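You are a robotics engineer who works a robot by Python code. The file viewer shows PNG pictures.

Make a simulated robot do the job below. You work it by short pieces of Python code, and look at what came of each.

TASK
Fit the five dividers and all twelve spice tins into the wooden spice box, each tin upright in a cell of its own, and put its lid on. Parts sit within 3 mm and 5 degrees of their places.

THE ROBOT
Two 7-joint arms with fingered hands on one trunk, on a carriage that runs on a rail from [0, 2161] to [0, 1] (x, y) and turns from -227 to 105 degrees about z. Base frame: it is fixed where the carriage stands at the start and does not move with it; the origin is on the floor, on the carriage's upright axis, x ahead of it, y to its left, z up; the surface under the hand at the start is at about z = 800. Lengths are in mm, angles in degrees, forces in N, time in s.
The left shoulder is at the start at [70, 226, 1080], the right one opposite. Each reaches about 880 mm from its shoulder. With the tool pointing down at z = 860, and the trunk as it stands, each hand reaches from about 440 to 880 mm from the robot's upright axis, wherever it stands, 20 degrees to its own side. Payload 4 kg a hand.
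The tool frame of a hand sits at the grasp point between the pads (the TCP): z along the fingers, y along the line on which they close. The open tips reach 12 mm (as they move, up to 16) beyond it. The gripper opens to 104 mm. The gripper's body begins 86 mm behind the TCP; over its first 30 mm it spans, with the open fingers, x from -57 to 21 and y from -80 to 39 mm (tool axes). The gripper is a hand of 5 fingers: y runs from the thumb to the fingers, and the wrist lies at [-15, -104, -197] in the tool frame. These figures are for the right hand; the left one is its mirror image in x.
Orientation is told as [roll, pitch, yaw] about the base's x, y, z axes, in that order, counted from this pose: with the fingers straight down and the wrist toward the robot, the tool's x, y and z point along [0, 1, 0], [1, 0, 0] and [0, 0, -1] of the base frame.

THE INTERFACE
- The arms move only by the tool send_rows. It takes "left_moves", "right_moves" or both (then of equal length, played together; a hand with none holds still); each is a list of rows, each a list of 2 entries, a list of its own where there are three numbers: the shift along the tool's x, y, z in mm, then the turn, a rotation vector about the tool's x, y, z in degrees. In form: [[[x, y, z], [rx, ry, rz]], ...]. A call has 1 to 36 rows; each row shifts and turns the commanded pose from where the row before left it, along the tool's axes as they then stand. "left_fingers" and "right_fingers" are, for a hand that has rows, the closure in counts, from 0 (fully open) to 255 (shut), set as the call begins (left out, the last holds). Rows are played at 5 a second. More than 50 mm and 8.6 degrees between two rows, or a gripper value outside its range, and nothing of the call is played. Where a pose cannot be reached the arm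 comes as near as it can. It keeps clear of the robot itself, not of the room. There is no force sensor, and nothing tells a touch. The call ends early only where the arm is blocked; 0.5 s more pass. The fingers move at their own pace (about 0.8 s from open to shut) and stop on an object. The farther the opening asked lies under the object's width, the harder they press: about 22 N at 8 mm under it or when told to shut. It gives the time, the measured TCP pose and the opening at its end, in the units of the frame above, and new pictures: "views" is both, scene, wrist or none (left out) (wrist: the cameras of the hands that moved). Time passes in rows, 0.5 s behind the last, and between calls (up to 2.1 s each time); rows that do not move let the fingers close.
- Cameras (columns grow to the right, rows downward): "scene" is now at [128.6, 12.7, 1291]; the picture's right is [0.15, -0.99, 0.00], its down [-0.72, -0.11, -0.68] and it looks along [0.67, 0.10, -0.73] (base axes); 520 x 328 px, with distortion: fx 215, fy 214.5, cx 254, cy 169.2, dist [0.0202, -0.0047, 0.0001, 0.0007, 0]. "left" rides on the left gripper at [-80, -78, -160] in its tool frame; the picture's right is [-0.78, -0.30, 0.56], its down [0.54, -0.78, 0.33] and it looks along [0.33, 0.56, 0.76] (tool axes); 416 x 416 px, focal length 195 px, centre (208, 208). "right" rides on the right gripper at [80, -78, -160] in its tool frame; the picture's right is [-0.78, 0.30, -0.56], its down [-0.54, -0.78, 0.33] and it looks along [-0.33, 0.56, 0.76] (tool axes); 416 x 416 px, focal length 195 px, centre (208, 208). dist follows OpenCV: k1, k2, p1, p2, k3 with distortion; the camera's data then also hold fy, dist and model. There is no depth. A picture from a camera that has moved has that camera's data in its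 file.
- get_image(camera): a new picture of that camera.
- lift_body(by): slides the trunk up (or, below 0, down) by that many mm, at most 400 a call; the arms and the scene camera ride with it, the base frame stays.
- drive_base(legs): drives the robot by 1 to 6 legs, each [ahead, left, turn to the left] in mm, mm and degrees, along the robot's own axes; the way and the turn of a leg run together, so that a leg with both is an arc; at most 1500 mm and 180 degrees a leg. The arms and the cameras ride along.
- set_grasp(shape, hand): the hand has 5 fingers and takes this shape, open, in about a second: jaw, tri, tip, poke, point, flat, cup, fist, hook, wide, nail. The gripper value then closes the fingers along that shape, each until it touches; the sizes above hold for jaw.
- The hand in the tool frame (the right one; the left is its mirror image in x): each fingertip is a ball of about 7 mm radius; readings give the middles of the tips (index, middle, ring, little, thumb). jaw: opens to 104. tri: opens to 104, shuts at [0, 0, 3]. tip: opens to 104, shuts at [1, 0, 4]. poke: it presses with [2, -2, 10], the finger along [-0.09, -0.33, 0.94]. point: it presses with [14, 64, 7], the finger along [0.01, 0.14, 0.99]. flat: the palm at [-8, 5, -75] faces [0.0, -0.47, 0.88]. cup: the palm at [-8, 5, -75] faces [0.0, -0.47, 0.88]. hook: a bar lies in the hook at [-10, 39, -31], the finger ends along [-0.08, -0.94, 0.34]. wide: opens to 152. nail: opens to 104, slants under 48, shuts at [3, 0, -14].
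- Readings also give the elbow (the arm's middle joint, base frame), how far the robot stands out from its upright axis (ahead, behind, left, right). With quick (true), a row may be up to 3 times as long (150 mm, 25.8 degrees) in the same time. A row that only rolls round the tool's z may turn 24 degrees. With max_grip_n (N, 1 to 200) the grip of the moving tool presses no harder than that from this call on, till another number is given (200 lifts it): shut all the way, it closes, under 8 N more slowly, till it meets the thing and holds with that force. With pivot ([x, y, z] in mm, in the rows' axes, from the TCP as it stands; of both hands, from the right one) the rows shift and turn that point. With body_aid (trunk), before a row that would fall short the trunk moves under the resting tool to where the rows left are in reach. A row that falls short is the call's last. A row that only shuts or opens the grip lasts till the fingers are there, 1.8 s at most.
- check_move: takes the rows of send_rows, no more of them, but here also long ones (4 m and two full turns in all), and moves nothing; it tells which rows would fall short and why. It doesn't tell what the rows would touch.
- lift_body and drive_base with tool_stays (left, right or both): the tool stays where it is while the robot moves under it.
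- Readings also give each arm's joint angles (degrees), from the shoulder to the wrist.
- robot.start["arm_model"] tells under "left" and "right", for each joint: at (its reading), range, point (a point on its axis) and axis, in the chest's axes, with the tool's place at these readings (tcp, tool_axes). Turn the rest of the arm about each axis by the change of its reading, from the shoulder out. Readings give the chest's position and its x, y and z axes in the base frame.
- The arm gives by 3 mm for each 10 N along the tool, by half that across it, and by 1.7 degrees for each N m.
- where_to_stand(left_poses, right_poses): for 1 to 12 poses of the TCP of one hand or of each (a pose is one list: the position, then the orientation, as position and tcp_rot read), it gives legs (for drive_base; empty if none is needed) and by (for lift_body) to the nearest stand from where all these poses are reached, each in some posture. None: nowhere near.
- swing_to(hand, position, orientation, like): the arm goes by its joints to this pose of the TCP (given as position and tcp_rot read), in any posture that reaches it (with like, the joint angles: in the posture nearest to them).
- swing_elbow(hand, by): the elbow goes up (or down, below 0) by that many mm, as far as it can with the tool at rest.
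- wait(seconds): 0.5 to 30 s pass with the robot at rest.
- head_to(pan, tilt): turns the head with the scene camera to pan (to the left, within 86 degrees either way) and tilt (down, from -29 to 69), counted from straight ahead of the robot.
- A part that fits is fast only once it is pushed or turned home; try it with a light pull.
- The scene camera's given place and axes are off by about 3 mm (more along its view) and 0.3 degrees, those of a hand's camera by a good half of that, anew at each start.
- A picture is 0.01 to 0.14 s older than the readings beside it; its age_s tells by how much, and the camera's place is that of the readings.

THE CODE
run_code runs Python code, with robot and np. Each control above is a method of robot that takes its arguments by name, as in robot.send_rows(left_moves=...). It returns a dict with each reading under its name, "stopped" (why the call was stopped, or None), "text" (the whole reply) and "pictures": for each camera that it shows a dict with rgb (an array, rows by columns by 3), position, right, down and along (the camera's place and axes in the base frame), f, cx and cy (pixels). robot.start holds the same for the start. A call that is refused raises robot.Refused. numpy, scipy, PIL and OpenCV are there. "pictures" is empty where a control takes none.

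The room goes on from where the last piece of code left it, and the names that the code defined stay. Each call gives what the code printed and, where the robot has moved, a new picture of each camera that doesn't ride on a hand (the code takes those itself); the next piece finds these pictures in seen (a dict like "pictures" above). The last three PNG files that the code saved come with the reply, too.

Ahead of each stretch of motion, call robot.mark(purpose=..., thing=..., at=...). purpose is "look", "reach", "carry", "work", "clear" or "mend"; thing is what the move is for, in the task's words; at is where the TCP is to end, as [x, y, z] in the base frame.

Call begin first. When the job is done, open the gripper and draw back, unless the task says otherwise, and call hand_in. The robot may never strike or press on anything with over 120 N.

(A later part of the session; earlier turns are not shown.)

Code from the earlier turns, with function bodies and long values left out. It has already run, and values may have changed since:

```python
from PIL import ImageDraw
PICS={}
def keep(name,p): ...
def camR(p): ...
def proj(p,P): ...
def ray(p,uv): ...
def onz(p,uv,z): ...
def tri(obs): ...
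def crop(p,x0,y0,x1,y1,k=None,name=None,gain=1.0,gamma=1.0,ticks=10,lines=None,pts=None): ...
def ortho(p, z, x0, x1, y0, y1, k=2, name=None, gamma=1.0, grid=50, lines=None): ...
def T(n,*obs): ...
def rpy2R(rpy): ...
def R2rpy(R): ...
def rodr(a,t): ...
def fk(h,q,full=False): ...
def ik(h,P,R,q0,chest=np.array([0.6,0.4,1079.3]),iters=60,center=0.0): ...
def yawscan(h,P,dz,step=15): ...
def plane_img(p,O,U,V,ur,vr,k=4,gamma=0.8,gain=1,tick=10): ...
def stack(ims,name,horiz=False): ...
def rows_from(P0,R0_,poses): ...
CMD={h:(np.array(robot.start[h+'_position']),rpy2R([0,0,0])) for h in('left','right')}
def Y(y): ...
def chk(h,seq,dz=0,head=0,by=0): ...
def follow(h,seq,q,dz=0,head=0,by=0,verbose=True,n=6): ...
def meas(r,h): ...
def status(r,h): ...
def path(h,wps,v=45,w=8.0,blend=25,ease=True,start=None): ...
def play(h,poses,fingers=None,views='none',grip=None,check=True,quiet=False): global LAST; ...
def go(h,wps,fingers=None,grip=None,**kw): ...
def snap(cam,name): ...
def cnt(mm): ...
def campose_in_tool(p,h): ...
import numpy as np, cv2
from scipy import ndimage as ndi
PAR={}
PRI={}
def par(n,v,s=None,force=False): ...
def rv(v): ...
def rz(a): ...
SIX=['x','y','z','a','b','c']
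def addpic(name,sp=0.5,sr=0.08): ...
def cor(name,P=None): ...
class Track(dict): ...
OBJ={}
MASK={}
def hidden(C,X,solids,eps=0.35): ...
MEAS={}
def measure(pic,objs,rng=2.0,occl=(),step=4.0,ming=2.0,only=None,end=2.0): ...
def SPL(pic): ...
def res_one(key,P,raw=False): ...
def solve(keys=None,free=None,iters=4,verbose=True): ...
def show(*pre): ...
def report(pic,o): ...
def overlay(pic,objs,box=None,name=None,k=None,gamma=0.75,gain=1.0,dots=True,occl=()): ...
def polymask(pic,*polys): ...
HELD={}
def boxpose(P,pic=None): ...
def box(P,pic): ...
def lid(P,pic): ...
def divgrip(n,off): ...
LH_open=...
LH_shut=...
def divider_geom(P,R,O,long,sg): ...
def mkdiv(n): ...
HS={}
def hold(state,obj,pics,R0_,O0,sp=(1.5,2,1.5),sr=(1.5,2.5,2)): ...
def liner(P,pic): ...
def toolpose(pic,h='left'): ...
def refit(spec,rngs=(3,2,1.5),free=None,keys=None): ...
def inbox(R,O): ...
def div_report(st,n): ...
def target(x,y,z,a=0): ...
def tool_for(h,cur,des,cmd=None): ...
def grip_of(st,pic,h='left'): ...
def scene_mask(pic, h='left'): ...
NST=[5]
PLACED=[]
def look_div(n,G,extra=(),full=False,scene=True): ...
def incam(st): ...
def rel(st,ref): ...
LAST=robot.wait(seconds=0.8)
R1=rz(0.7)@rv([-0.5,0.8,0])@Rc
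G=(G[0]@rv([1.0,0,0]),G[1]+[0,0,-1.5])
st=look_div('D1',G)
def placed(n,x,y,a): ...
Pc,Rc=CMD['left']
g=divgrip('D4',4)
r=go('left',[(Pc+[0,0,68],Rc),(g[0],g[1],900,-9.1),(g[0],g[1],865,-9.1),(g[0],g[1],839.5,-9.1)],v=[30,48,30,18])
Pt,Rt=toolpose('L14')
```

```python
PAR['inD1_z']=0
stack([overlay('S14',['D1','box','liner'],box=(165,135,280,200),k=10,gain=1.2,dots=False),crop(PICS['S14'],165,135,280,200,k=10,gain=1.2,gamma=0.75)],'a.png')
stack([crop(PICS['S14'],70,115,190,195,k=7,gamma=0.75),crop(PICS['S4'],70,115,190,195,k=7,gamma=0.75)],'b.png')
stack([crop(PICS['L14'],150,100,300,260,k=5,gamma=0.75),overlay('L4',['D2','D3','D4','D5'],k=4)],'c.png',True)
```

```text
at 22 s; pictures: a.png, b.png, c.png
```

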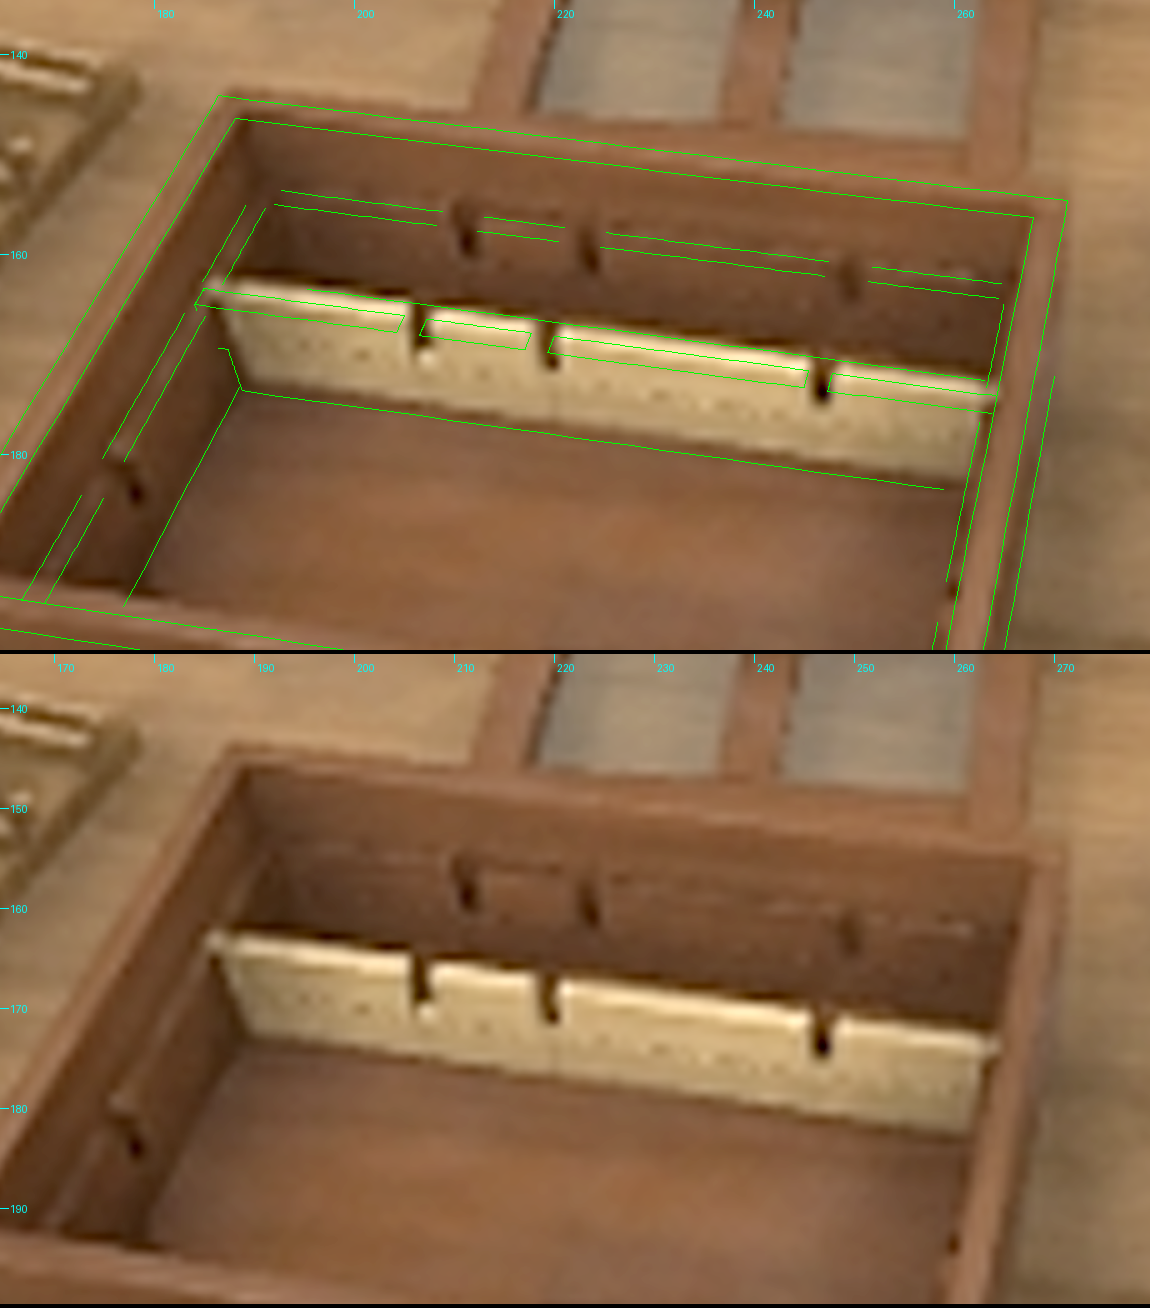

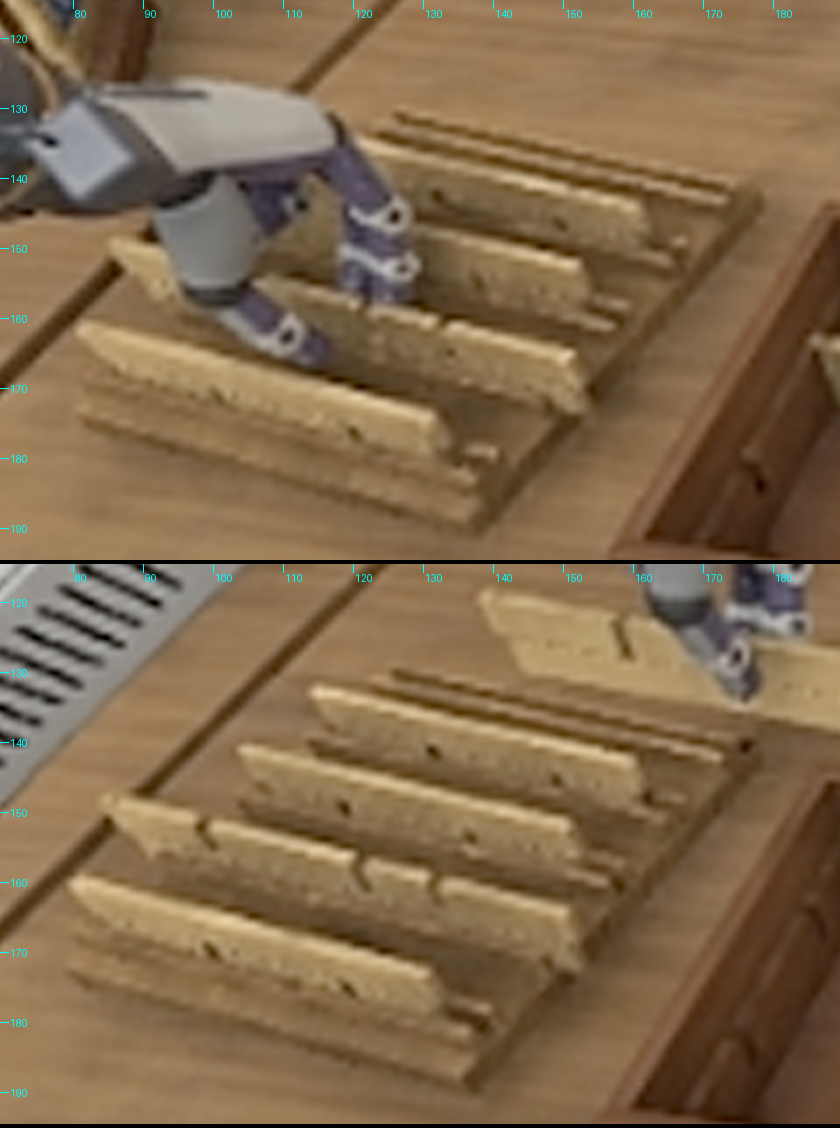

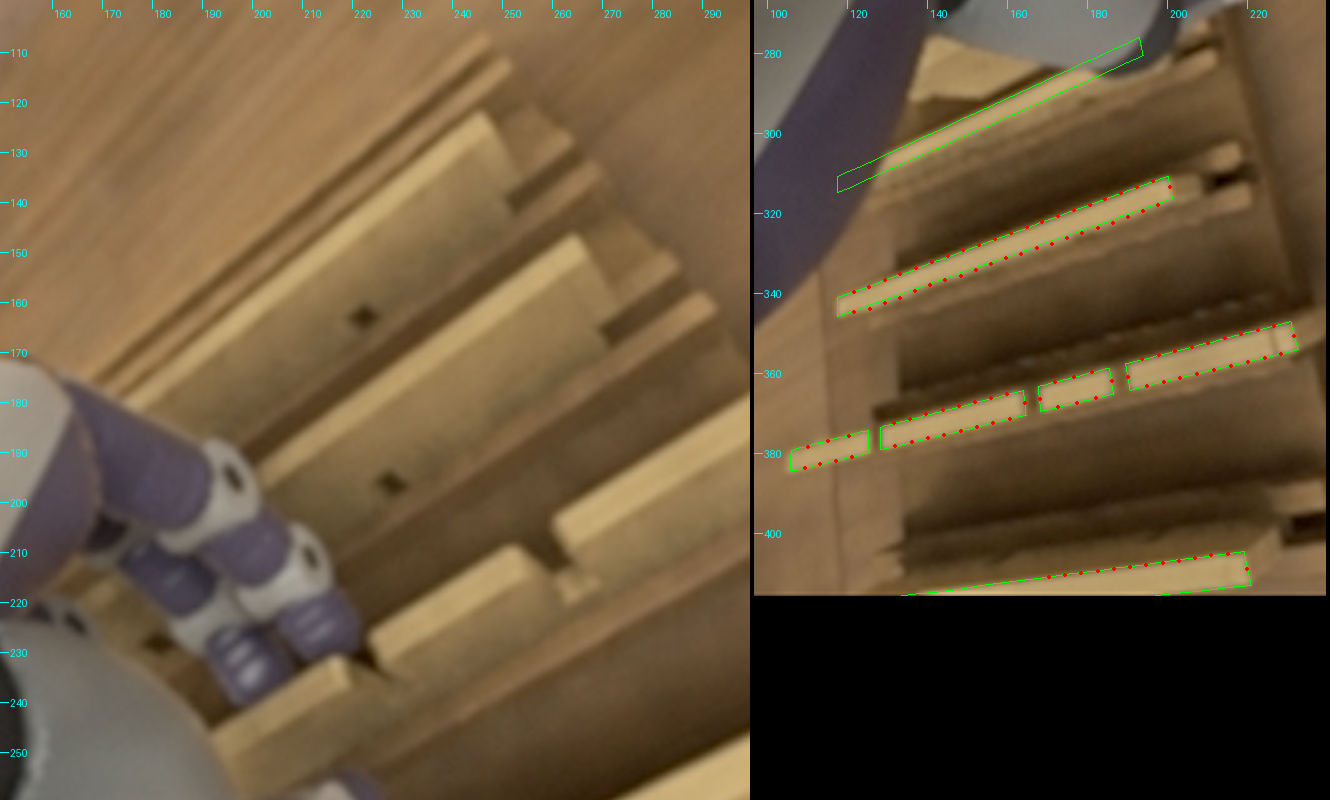

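```python
R,O=boxpose(PAR); ex,ey,ez=R.T
ims=[]
for s_ in ('S12','S13','S14'):
    ims.append(plane_img(cor(s_),O+ex*(39.8-3),-ey,ez,(-125,125),(800,870),k=5,gamma=0.8,gain=1.1))
stack(ims,'a.png')
for s_ in ('S12','S13','S14'):
    im=np.array(plane_img(cor(s_),O+ex*(39.8-3),-ey,ez,(30,58),(800,870),k=4,gamma=1,tick=0)).astype(float).mean((1,2))
    g=np.gradient(im); z=870-(np.arange(len(g))+0.5)/4
    print(s_,'top',z[np.argmax(g)],'bottom',z[np.argmin(np.where(z<825,g,0))])
show('pic_S1')
```

```text
S12 top 861.125 bottom 818.625
S13 top 853.375 bottom 810.625
S14 top 858.625 bottom 817.125
pic_S1 _x 0.09(0.38)  _y 0.09(0.41)  _z -0.06(0.43)  _a -0.00(0.05)  _b 0.00(0.05)  _c -0.00(0.05)  0_x -0.06(0.43)  0_y 0.00(0.42)  0_z 0.04(0.47)  0_a 0.01(0.06)  0_b 0.00(0.05)  0_c -0.01(0.06)  1_x -0.06(0.43)  1_y -0.01(0.42)  1_z 0.05(0.47)  1_a 0.01(0.06)  1_b -0.00(0.05)  1_c -0.01(0.06)  2_x 0.07(0.43)  2_y -0.02(0.42)  2_z -0.01(0.47)  2_a 0.01(0.06)  2_b 0.02(0.05)  2_c -0.02(0.06)  3_x -0.05(0.43)  3_y -0.03(0.42)  3_z 0.05(0.47)  3_a 0.01(0.06)  3_b -0.01(0.05)  3_c -0.01(0.06)  4_x -0.05(0.42)  4_y -0.18(0.41)  4_z -0.01(0.43)  4_a -0.03(0.06)  4_b 0.04(0.05)  4_c 0.02(0.06)
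at 22 s; pictures: a.png
```

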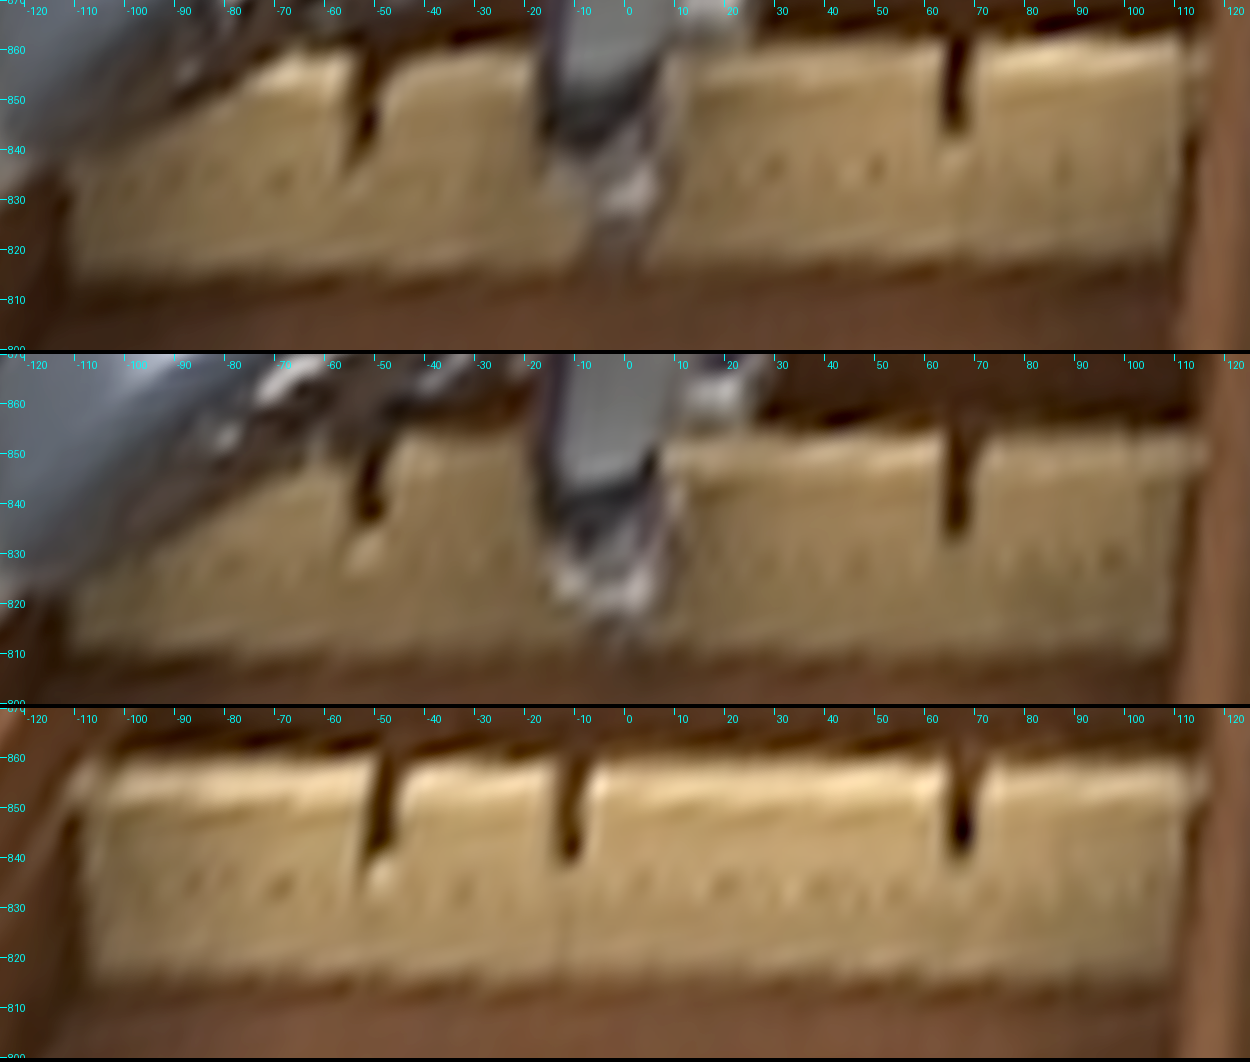

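```python
ims=[plane_img(cor(s_),O+ez*PAR['b_z'],-ey,ex,(-140,140),(-110,110),k=2.4,gamma=0.7,gain=1.1,tick=20) for s_ in ('S1','S4','S13','S14')]
for im in ims:
    d=ImageDraw.Draw(im)
    for hw,hl in ((87,118.3),(95.6,127)):
        d.rectangle([(140-hl)*2.4,(110-hw)*2.4,(140+hl)*2.4,(110+hw)*2.4],outline=(0,255,0))
stack([stack(ims[:2],None,True),stack(ims[2:],None,True)],'a.png')
for s_ in ('S1','S4','S13','S14','L13','L14'): report(s_,'box')
print(PICS['S13']['position'],PICS['S14']['position'],PICS['S14']['along'],PICS['S13']['along'])
```

```text
S1 box oy+1:-0.02/13 iy+1:0.01/12 ox-1:-0.05/25 oy-1:-0.13/13 ix-1:0.09/23 iy-1:0.15/12 bx-1:-0.00/23
S4 box oy+1:-0.03/14 iy+1:0.02/12 ox-1:-0.08/25 oy-1:-0.14/13 ix-1:0.06/23 iy-1:0.12/12 bx-1:-0.03/23
S13 box ox-1:-0.10/21 oy-1:-0.08/13 ix-1:0.11/19 iy-1:0.04/12 bx-1:0.03/23
S14 box oy+1:-0.04/14 iy+1:0.04/12 ox-1:-1.12/21 oy-1:-0.13/13 ix-1:0.01/19 iy-1:0.06/12 bx-1:0.11/23
L13 box ox+1:0.25/31 ix+1:-0.08/30 oy-1:-0.24/40 iy-1:0.17/44
L14 box ox+1:-0.33/2 oy+1:0.04/15 iy+1:0.41/1 by+1:-0.16/16
[ 127.9   12.6 1291.8] [ 128.2   12.6 1292.8] [ 0.6725  0.1033 -0.7329] [ 0.6727  0.1032 -0.7327]
at 22 s; pictures: a.png
```

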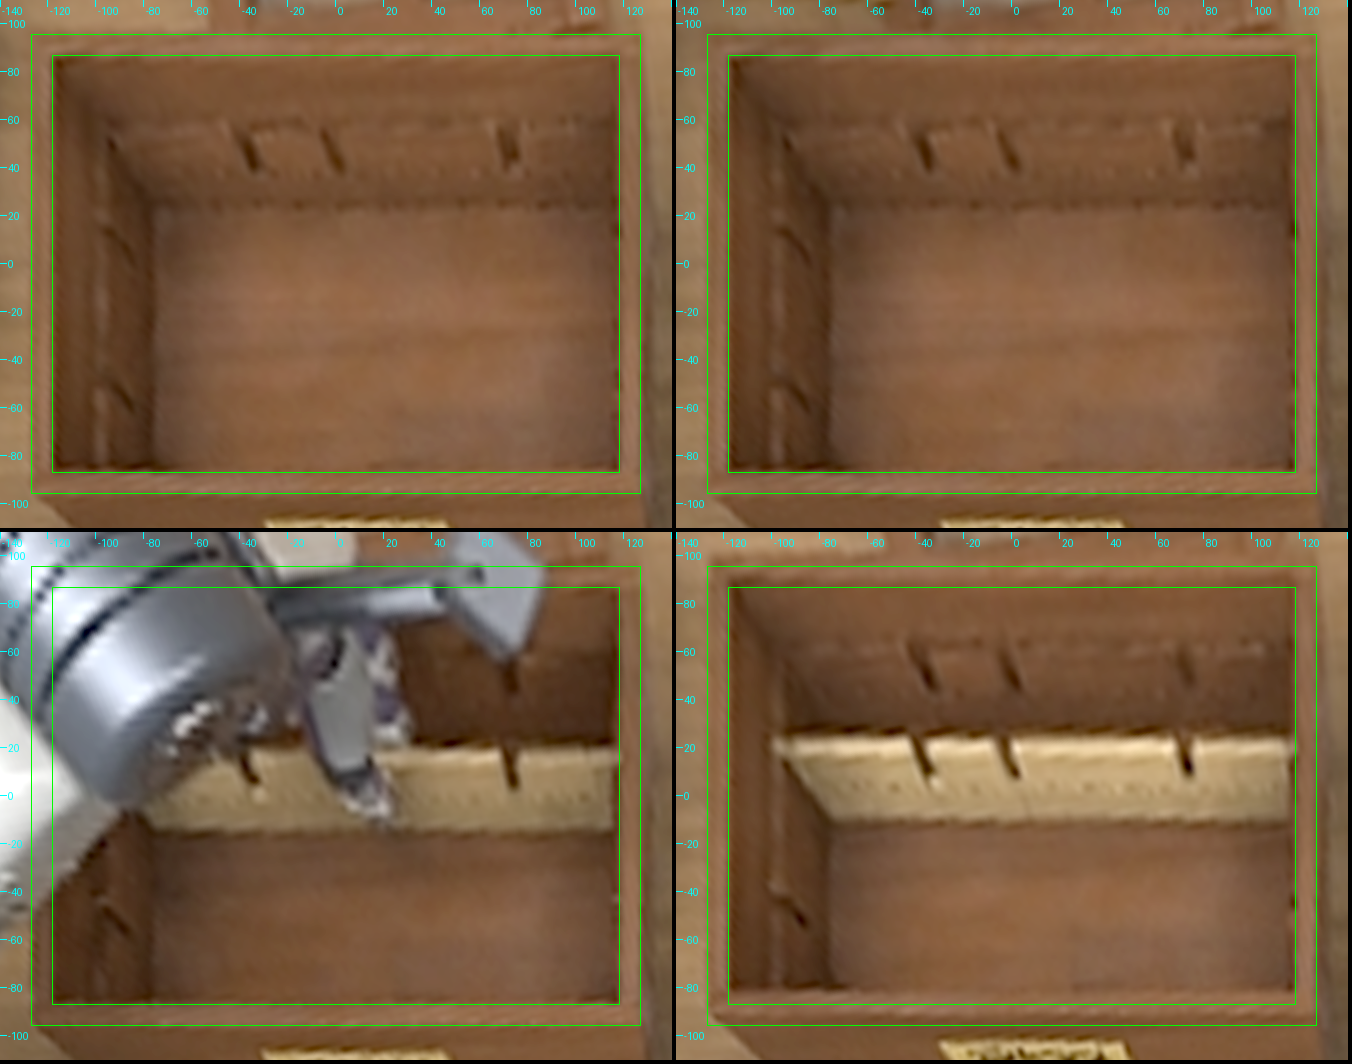

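```python
stack([crop(PICS['S14'],80,120,140,175,k=11,gamma=0.75,ticks=5),crop(PICS['L14'],130,160,240,300,k=5,gamma=0.75)],'a.png',True)
Pt,Rt=toolpose('L14')
ims=[plane_img(cor(p),Pt+Rt[:,0]*x,Rt[:,1],-Rt[:,2],(-80,80),(-20,130),k=4,gamma=0.75) for p,x in (('S14',-12),('S14',9))]
Pt1,Rt1=toolpose('L1')
ims.append(plane_img(cor('S1'),Pt1+Rt1[:,0]*-12,Rt1[:,1],-Rt1[:,2],(-80,80),(-20,130),k=4,gamma=0.75))
ims.append(plane_img(cor('L14'),Pt+Rt[:,0]*-12,Rt[:,1],-Rt[:,2],(-80,80),(-20,130),k=4,gamma=0.75))
stack([stack(ims[:2],None,True),stack(ims[2:],None,True)],'b.png')
```

```text
at 22 s; pictures: a.png, b.png
```

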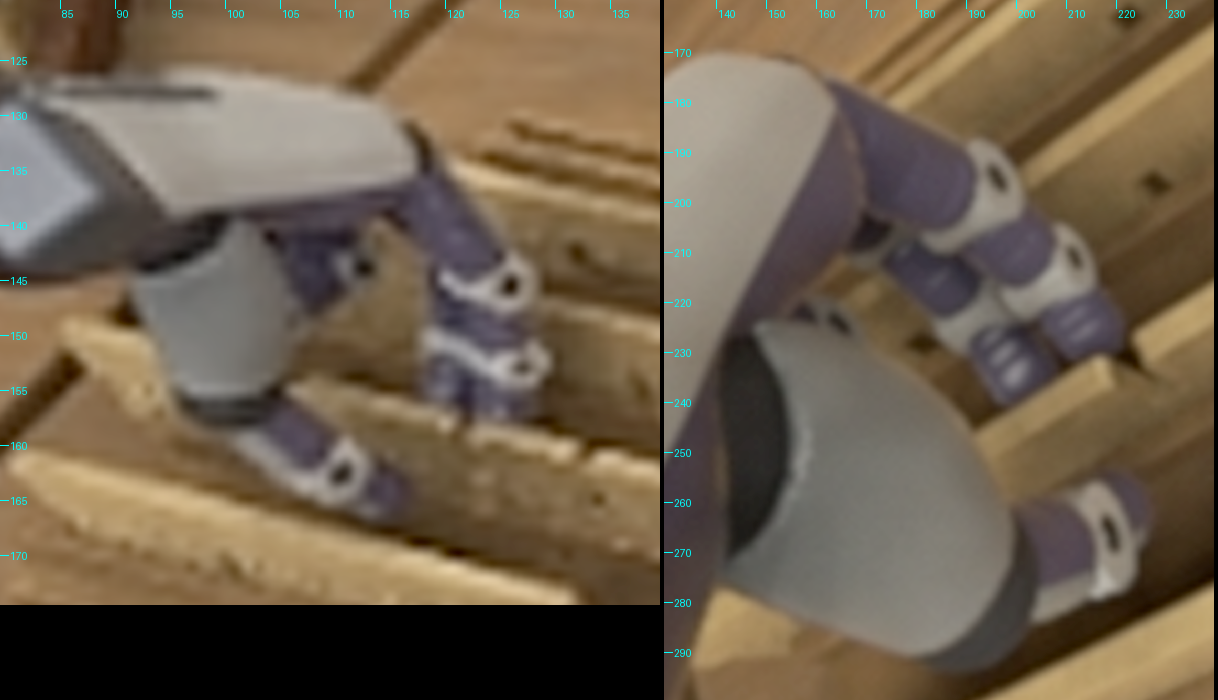

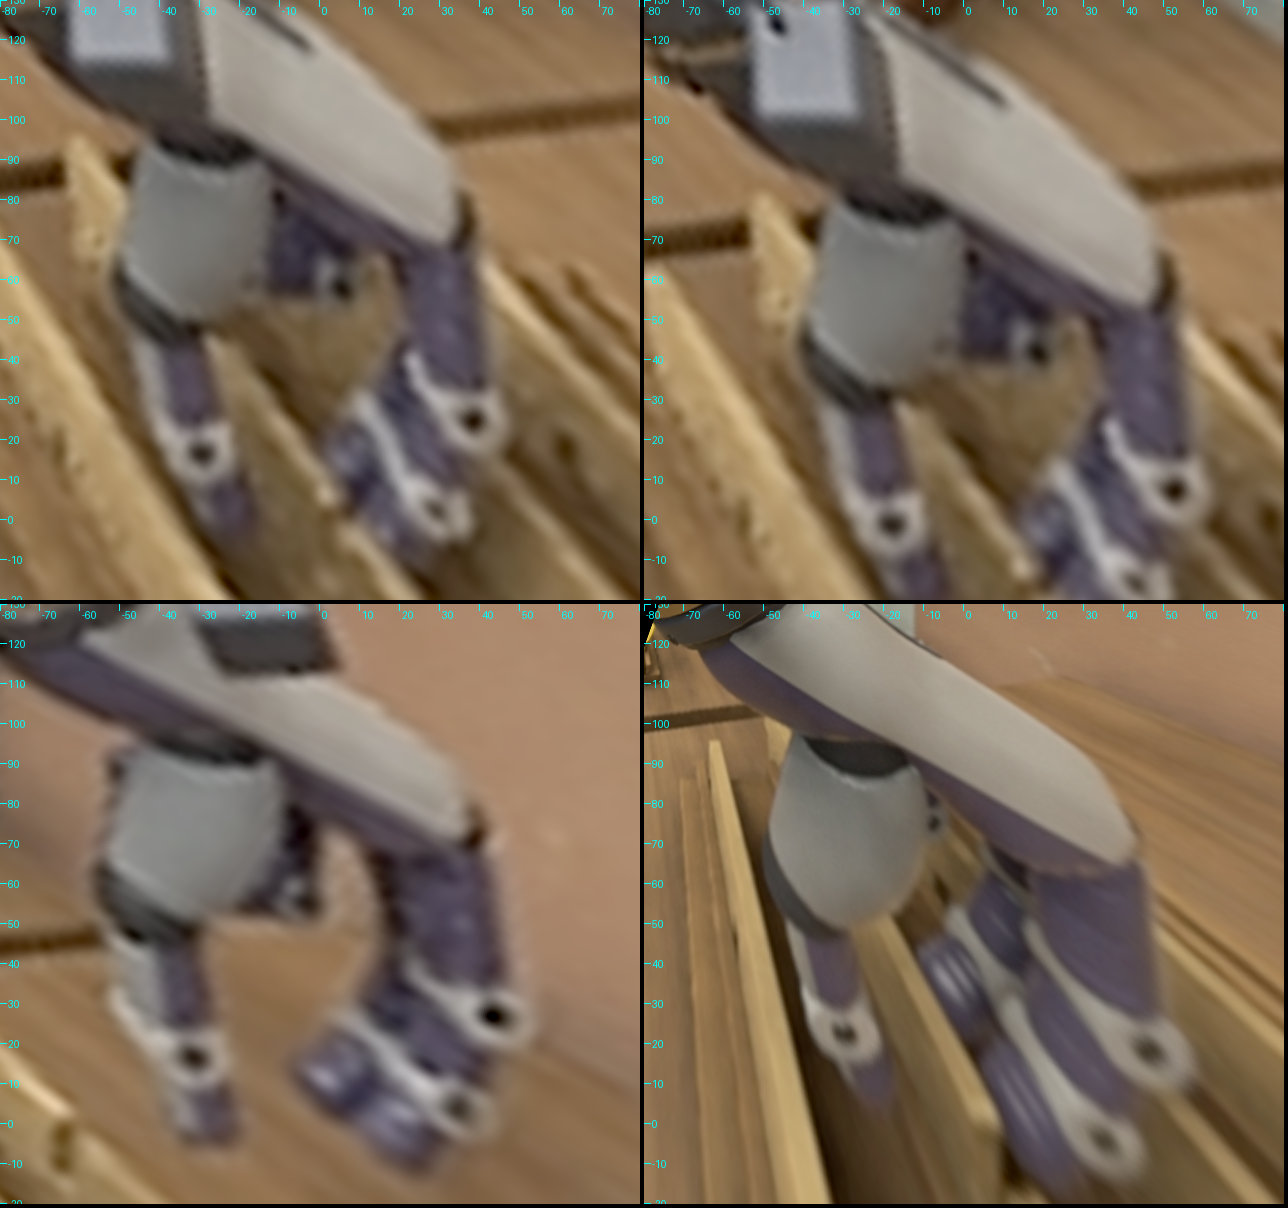

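```python
EP=['b']
def boxpose(P,pic=None):
    e=EP[-1] if pic is None else PICS[pic].get('ep','b')
    return rz(P[e+'_a']),np.array([P[e+'_x'],P[e+'_y'],0])
def new_epoch(dx=0,dy=0,s=(3,3,1)):
    o=EP[-1]; e='b%d'%len(EP); EP.append(e)
    par(e+'_x',PAR[o+'_x']+dx,s[0]);par(e+'_y',PAR[o+'_y']+dy,s[1]);par(e+'_a',PAR[o+'_a'],s[2]); return e
def snap(cam,name):
    p=keep(name,robot.get_image(camera=cam)['pictures'][cam]); p['cam']=cam; p['ep']=EP[-1]
    p['read']={k:v for k,v in LAST.items() if k not in('pictures','text')}
    return p
def placed(n,x,y,a):
    for k,v,s in (('x',x,0.4),('y',y,0.6),('z',0,1.5),('a',a,0.15),('r',0,0.5),('t',0,0.3)): par('in%s_%s'%(n,k),v,s,force=True)
    def f(P,pic=None):
        Rb,Ob=boxpose(P,pic); g=lambda k:P['in%s_%s'%(n,k)]
        return Rb@rz(g('a'))@rv([g('t'),g('r'),0]),Ob+Rb@np.array([g('x'),g('y'),P['b_lz']+g('z')])
    HS['in'+n]=f
    if n not in PLACED: PLACED.append(n)
placed('D1',39.8,0,0)
e=new_epoch(4.0)
for p in('L14','S14'): PICS[p]['ep']=e; HELD[(p,'D1')]=HS['inD1']
MEAS.pop(('L14','D3'))
refit({'L14':['box'],'S14':['box','D1']},rngs=(1.5,1.2))
show('b_','b1_','inD1','d_')
r=play('left',[(CMD['left'][0]+[0.8,0,0],CMD['left'][1])],fingers=250,grip=200)
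print(r['left_fingertips'])
snap('left','L15')
crop(PICS['L15'],120,120,380,330,k=4,name='a.png',gamma=0.8)
```

```text
N 8730 chi/N 0.12 step 0.081
N 8729 chi/N 0.12 step 0.016
b_ x 484.05(0.44)  y 165.77(0.48)  a -1.56(0.06)  L 236.86(0.26)  W 174.11(0.21)  t 8.62(0.03)  z 873.60(0.41)  lt 6.14(0.04)  lz 845.66(0.42)  fz 809.75(0.45)  nw 7.00(1.00)  cw 9.00(1.00)
b1_ x 488.85(0.82)  y 165.37(0.64)  a -1.68(0.13)
inD1 _x 39.92(0.38)  _y -0.00(0.60)  _z 0.91(0.65)  _a -0.01(0.14)  _r -0.50(0.45)  _t 0.03(0.23)
d_ t 6.51(0.02)  LL 233.91(0.49)  LS 173.38(0.35)  h 36.52(0.30)  tab 5.67(0.08)  th 17.97(0.20)  nw 6.73(0.10)  ztop 847.92(0.47)
t 23.5 stopped None | left pos [527.  493.5 837.7] rot [0.2, 0.0, -8.9] open 2.4 | meas-cmd [-0.4  0.7 -1.8] [ 0.2  -0.03  0.2 ] | q [ 30.  84. -33.  97.  83. -51.   2.]
[[-9.6, 6.6, 3.7], [8.2, 7.1, 4.0], [24.6, -6.7, -60.5], [36.4, -8.0, -66.5], [0.6, -9.5, 3.3]]
at 24 s; pictures: scene, a.png
```

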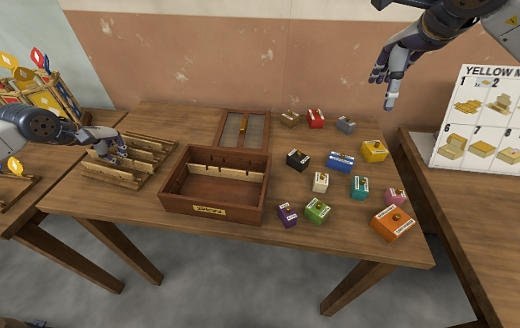

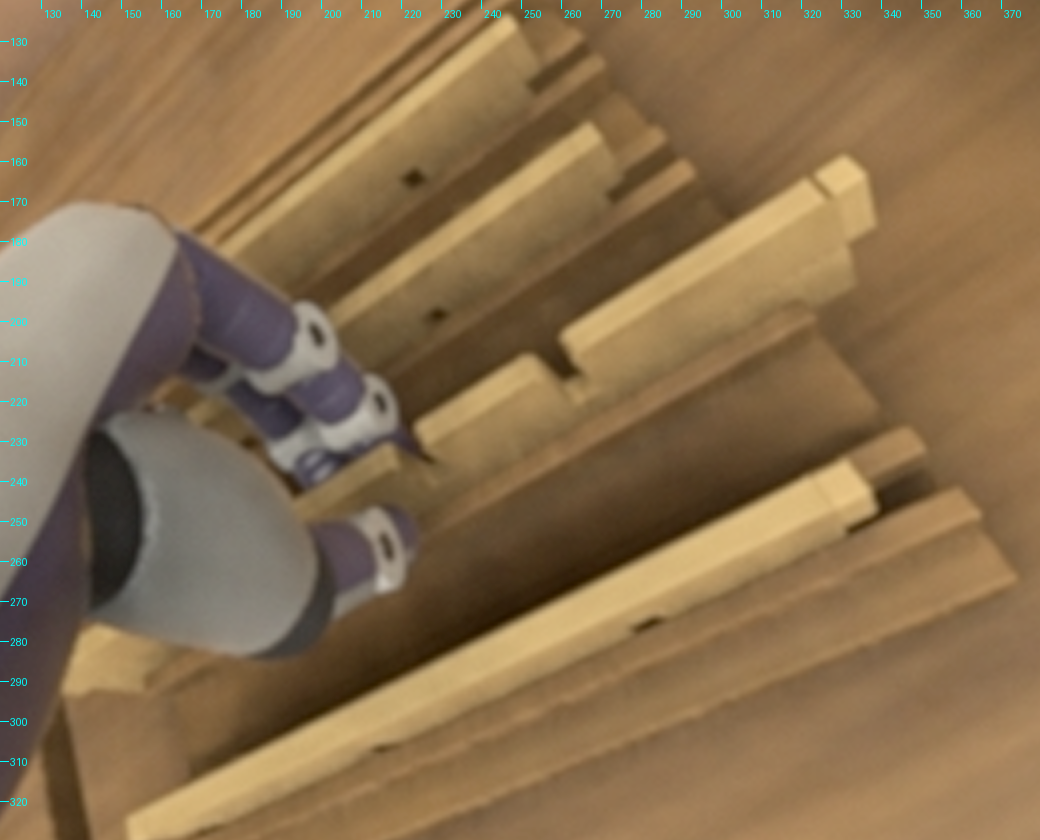

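```python
def rackgrip(n,pic):
    Pt,Rt=toolpose(pic); Rd=rz(PAR[n+'_a']); Od=np.array([PAR[n+'_x'],PAR[n+'_y'],PAR['d_ztop']])
    return Rt.T@Rd,Rt.T@(Od-Pt)
def tool_from_grip(G,des):
    Rt=des[0]@G[0].T; return des[1]-Rt@G[1],Rt
G=rackgrip('D4','L15'); print(G[1])
Pd,Rd_=tool_from_grip(G,target(-28.2,0,915,180)); print(Pd,R2rpy(Rd_))
robot.mark(purpose='carry',thing='second long divider',at=[float(Pd[0]),float(Pd[1]),836.])
P=CMD['left'][0]
r=go('left',[(P[0],P[1],865,-9.1),(P[0],P[1],905,-9.1),(505,380,930,-70),(475,240,930,-140),(Pd[0],Pd[1],922,-181.7),(Pd,Rd_)],v=[14,30,45,45,45,20])
st=look_div('D4',G,full=True); print(r['left_fingertips'])
show('b_','b1_','inD1','d_','n_')
overlay('L'+st,['D4','D1','box','liner'],name='a.png',gain=1.2)
```

```text
[ -5.44980523  -0.72060221 -10.23824346]
[459.77815825 160.73984967 904.78084228] [  0.2          0.         178.31311683]
t 29.5 stopped None | left pos [460.3 159.  905.9] rot [0.2, 0.1, 178.4] open 1.9 | meas-cmd [ 0.5 -1.7  1.1] [-0.   -0.1   0.09] | q [  92.   33.  -90.   88.  124. -112. -120.]
N 8868 chi/N 0.15 step 0.062
14 top centre [-28.79  -2.18 915.52] rpy [ -0.6    2.75 179.63] tab bottoms [ -28.61 -115.96  896.34] [-27.24 111.97 898.74]
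h14_ x 0.84(0.49)  y -0.20(0.49)  z -0.60(0.47)  a -0.60(0.23)  b 2.65(0.30)  c -0.34(0.14)
pic_L14_ x -0.02(0.45)  y 0.05(0.45)  z 0.46(0.26)  a -0.05(0.07)  b 0.02(0.07)  c -0.02(0.07)
[[-9.6, 6.6, 3.7], [7.9, 8.5, 3.8], [25.3, -6.6, -57.1], [36.0, -7.9, -63.4], [0.1, -11.5, 2.7]]
b_ x 484.16(0.35)  y 165.66(0.36)  a -1.54(0.06)  L 236.99(0.27)  W 174.22(0.21)  t 8.63(0.03)  z 873.52(0.39)  lt 6.14(0.04)  lz 845.55(0.40)  fz 809.60(0.43)  nw 7.00(1.00)  cw 9.00(1.00)
b1_ x 489.16(0.49)  y 166.08(0.51)  a -1.57(0.11)
inD1 _x 40.15(0.18)  _y -0.21(0.55)  _z 0.88(0.51)  _a 0.04(0.11)  _r -0.49(0.45)  _t 0.06(0.22)
d_ t 6.51(0.02)  LL 233.95(0.40)  LS 173.46(0.42)  h 36.70(0.30)  tab 5.66(0.07)  th 18.02(0.20)  nw 6.78(0.11)  ztop 847.86(0.49)
n_ 1 53.32(0.28)  2 15.46(0.30)  3 -65.69(0.21)
at 29 s; pictures: scene, a.png
```

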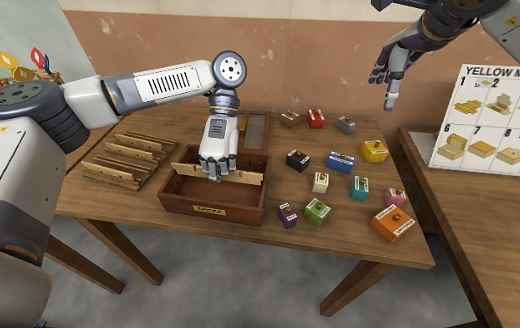

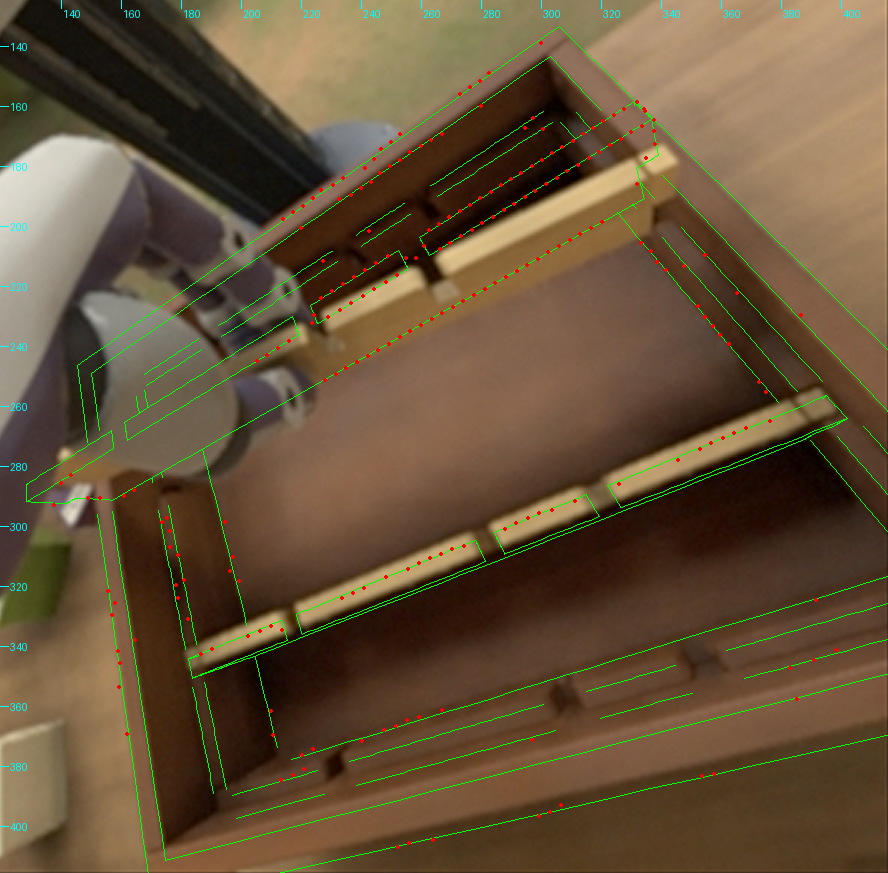

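```python
for k in [k for k in MEAS if k[0] in('L14','S14')]: MEAS.pop(k)
for k in [k for k in HELD if k[0] in('L14','S14')]: HELD.pop(k)
NST[0]=19
for k in ('D4_x','D4_y','D5_x','D5_y'): print(k,PAR[k])
def refit(spec,rngs=(3,2,1.5),free=None,keys=None,verbose=True):
    for rng in rngs:
        for pic,objs in spec.items():
            sc=PICS[pic]['cam']=='scene'
            occ=[o for o in objs if o[0]=='~']; ob=[o for o in objs if o[0]!='~']
            measure(pic,ob,rng=min(rng,2.0) if sc else rng,occl=[o[1:] for o in occ])
        solve(keys=keys,free=free,iters=3,verbose=verbose)
NST[0]+=1; st=str(NST[0]); l='L'+st; s='S'+st
snap('left',l); snap('scene',s); polymask(l,LH_shut); scene_mask(s)
Pt,Rt=toolpose(l); hold(st,'D4',[l,s],Rt@G[0],Pt+Rt@G[1],sp=(2,2,2),sr=(6,4,6))
for p in (l,s): HELD[(p,'D1')]=HS['inD1']
def divpt(st,x,y,z): return lambda P,pic:HS[st](P)[1]+HS[st](P)[0]@np.array([x,y,z])
stack([crop(PICS[l],120,150,370,310,k=5,gamma=0.75),crop(PICS[s],155,140,280,210,k=8,gamma=0.75)],'a.png')
```

```text
D4_x 525.5182416395131
D4_y 488.4300720549693
D5_x 480.8682587306202
D5_y 496.3208486066249
at 29 s; pictures: a.png
```

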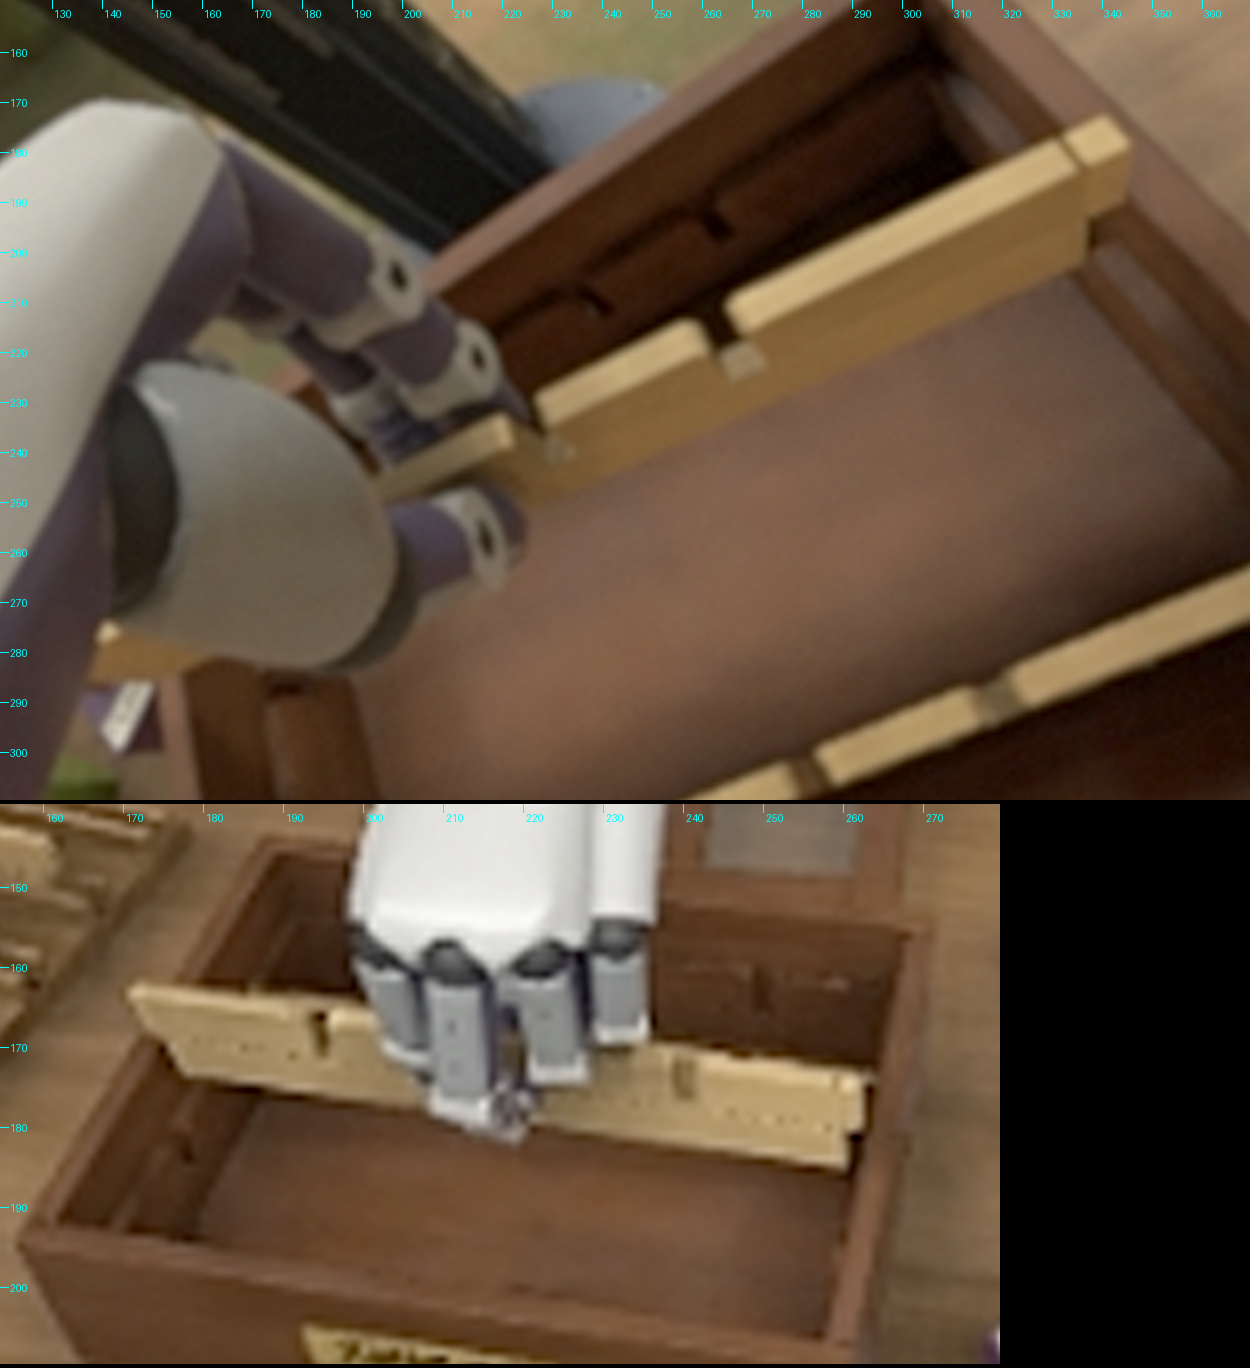

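```python
_YEL={}
def yellow(pic,sig):
    if (pic,sig) not in _YEL:
        a=PICS[pic]['rgb'].astype(float); y=np.log(a[...,1]+8)*1.0+1.0*(np.log(a[...,1]+8)-np.log(a[...,0]+8))
        y=ndi.gaussian_filter(y,sig); _YEL[(pic,sig)]=(ndi.sobel(y,1)/8,ndi.sobel(y,0)/8)
    return _YEL[(pic,sig)]
def edge_samples(pic,o):
    q=cor(pic); E,S=OBJ[o](PAR,pic); X=[];Bv=[];Tg=[]
    for e,(A,B,op) in E.items():
        if 'bright' not in op: continue
        if 'clear' in op and np.abs(op['clear'][0]).sum()==0: continue
        n=max(2,int(np.linalg.norm(B-A)/3)); x=A+((np.arange(n)+0.5)/n)[:,None]*(B-A); x=x[~hidden(q['position'],x,S)]
        X.append(x);Bv.append(np.tile(op['bright'],(len(x),1)));Tg.append(np.tile((B-A)/np.linalg.norm(B-A),(len(x),1)))
    return q,np.concatenate(X),np.concatenate(Bv),np.concatenate(Tg)
def coarse(st,n,pics,ar=8,cr=10):
    R0_,O0=HS[st](PAR); data=[]
    for p in pics:
        q,X,Bv,Tg=edge_samples(p,n); uv=proj(q,X); tg=proj(q,X+0.1*Tg)-uv; tg/=np.linalg.norm(tg,axis=1,keepdims=True); nr=np.c_[-tg[:,1],tg[:,0]]
        nr*=np.sign(((proj(q,X+0.1*Bv)-uv)*nr).sum(1))[:,None]
        data.append((p,q,(X-O0)@R0_,nr,yellow(p,1.2 if q['cam']!='scene' else 0.7)))
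    best=[]
    for a in np.arange(-ar,ar+.1,1.0):
      for c in np.arange(-cr,cr+.1,0.75):
        Rr=R0_@rv([a,0,c])
        for dx in (-3,-1.5,0,1.5,3):
            sc=0
            for p,q,Xl,nr,(gx,gy) in data:
                uv=proj(q,O0+R0_[:,0]*dx+Xl@Rr.T); H,W=gx.shape
                iu=np.clip(uv[:,0].round().astype(int),0,W-1);iv=np.clip(uv[:,1].round().astype(int),0,H-1)
                g=gx[iv,iu]*nr[:,0]+gy[iv,iu]*nr[:,1]
                sc+=(np.clip(g,-0.15,0.15)*~MASK[p][iv,iu]).sum()*(1 if q['cam']!='scene' else 0.6)
            best.append((sc,a,c,dx))
    best.sort(reverse=True); _,a,c,dx=best[0]
    PAR['h%s_a'%st]+=a;PAR['h%s_c'%st]+=c;PAR['h%s_x'%st]+=dx
    return best[0]
def fit_div(st,n,extra=(),full=False,ar=7,cr=7):
    l='L'+st;s='S'+st
    spec={l:[n,'box','liner']+PLACED+list(extra),s:[n,'box']+['~'+o for o in PLACED]}
    keys=[(p,o) for p in spec for o in spec[p] if o[0]!='~']
    fr=lambda k:k.startswith(('h'+st+'_','pic_'+l+'_','pic_'+s+'_'))
    print('coarse',np.round(coarse(st,n,[l,s],ar,cr),2))
    refit({l:[n,'box']+['~'+o for o in PLACED],s:spec[s]},rngs=(4,2.5),free=fr,keys=[(l,n),(l,'box'),(s,n),(s,'box')],verbose=False)
    refit(spec,rngs=(2,1.3),free=fr,keys=keys,verbose=False)
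    if full:
        solve(iters=2); refit(spec,rngs=(1.3,))
    div_report(st,n); show('h'+st+'_','pic_'+l+'_')
def look_div(n,G,**kw):
    NST[0]+=1; st=str(NST[0]); l='L'+st; s='S'+st
    assert l not in PICS
    snap('left',l); snap('scene',s); polymask(l,LH_shut); scene_mask(s)
    Pt,Rt=toolpose(l); hold(st,n,[l,s],Rt@G[0],Pt+Rt@G[1],sp=(2,1.5,1.2),sr=(5,2.5,5))
    for o in PLACED:
        for p in (l,s): HELD[(p,o)]=HS['in'+o]
    fit_div(st,n,**kw)
    return st
addpic('L20',1.0,0.15);PRI.update({'pic_L20_'+k:(0,1.0 if k in 'xyz' else 0.15) for k in SIX})
fit_div(st,'D4',full=True,ar=9,cr=12)
show('cam_left','b_','b1_','inD1','d_','n_')
overlay('L'+st,['D4','D1','box','liner'],name='a.png',gain=1.2);overlay('S'+st,['D4','box'],box=(150,135,280,215),name='b.png',gain=1.2)
```

```text
coarse [22.12  3.   -3.   -3.  ]
N 9256 chi/N 0.13 step 0.280
N 9259 chi/N 0.13 step 0.076
20 top centre [-2.4650e+01 -5.8000e-01  9.1629e+02] rpy [  4.68   0.36 176.59] tab bottoms [ -31.44 -115.33  907.64] [-17.81 111.23 889.06]
h20_ x -2.17(0.64)  y -1.22(0.65)  z 0.17(0.44)  a 4.69(0.16)  b 0.12(0.30)  c -3.45(0.13)
pic_L20_ x 0.64(0.75)  y 0.09(0.76)  z 0.51(0.22)  a -0.12(0.07)  b 0.00(0.08)  c -0.03(0.10)
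cam_left _x 0.87(0.42)  _y -1.16(0.40)  _z 1.63(0.45)  _a 0.14(0.05)  _b -0.13(0.05)  _c -0.09(0.06)
b_ x 483.63(0.38)  y 165.81(0.40)  a -1.51(0.06)  L 236.88(0.27)  W 174.31(0.21)  t 8.63(0.03)  z 873.81(0.40)  lt 6.13(0.03)  lz 845.89(0.41)  fz 809.93(0.44)  nw 7.00(1.00)  cw 9.00(1.00)
b1_ x 488.02(0.63)  y 165.50(0.64)  a -1.62(0.12)
inD1 _x 39.82(0.07)  _y -0.17(0.21)  _z 2.15(0.43)  _a -0.02(0.04)  _r 0.66(0.38)  _t 0.00(0.20)
d_ t 6.58(0.02)  LL 233.73(0.43)  LS 174.24(0.43)  h 36.34(0.27)  tab 5.66(0.07)  th 17.94(0.19)  nw 6.87(0.09)  ztop 847.40(0.51)
n_ 1 53.76(0.23)  2 15.66(0.23)  3 -65.28(0.22)
at 29 s; pictures: a.png, b.png
```

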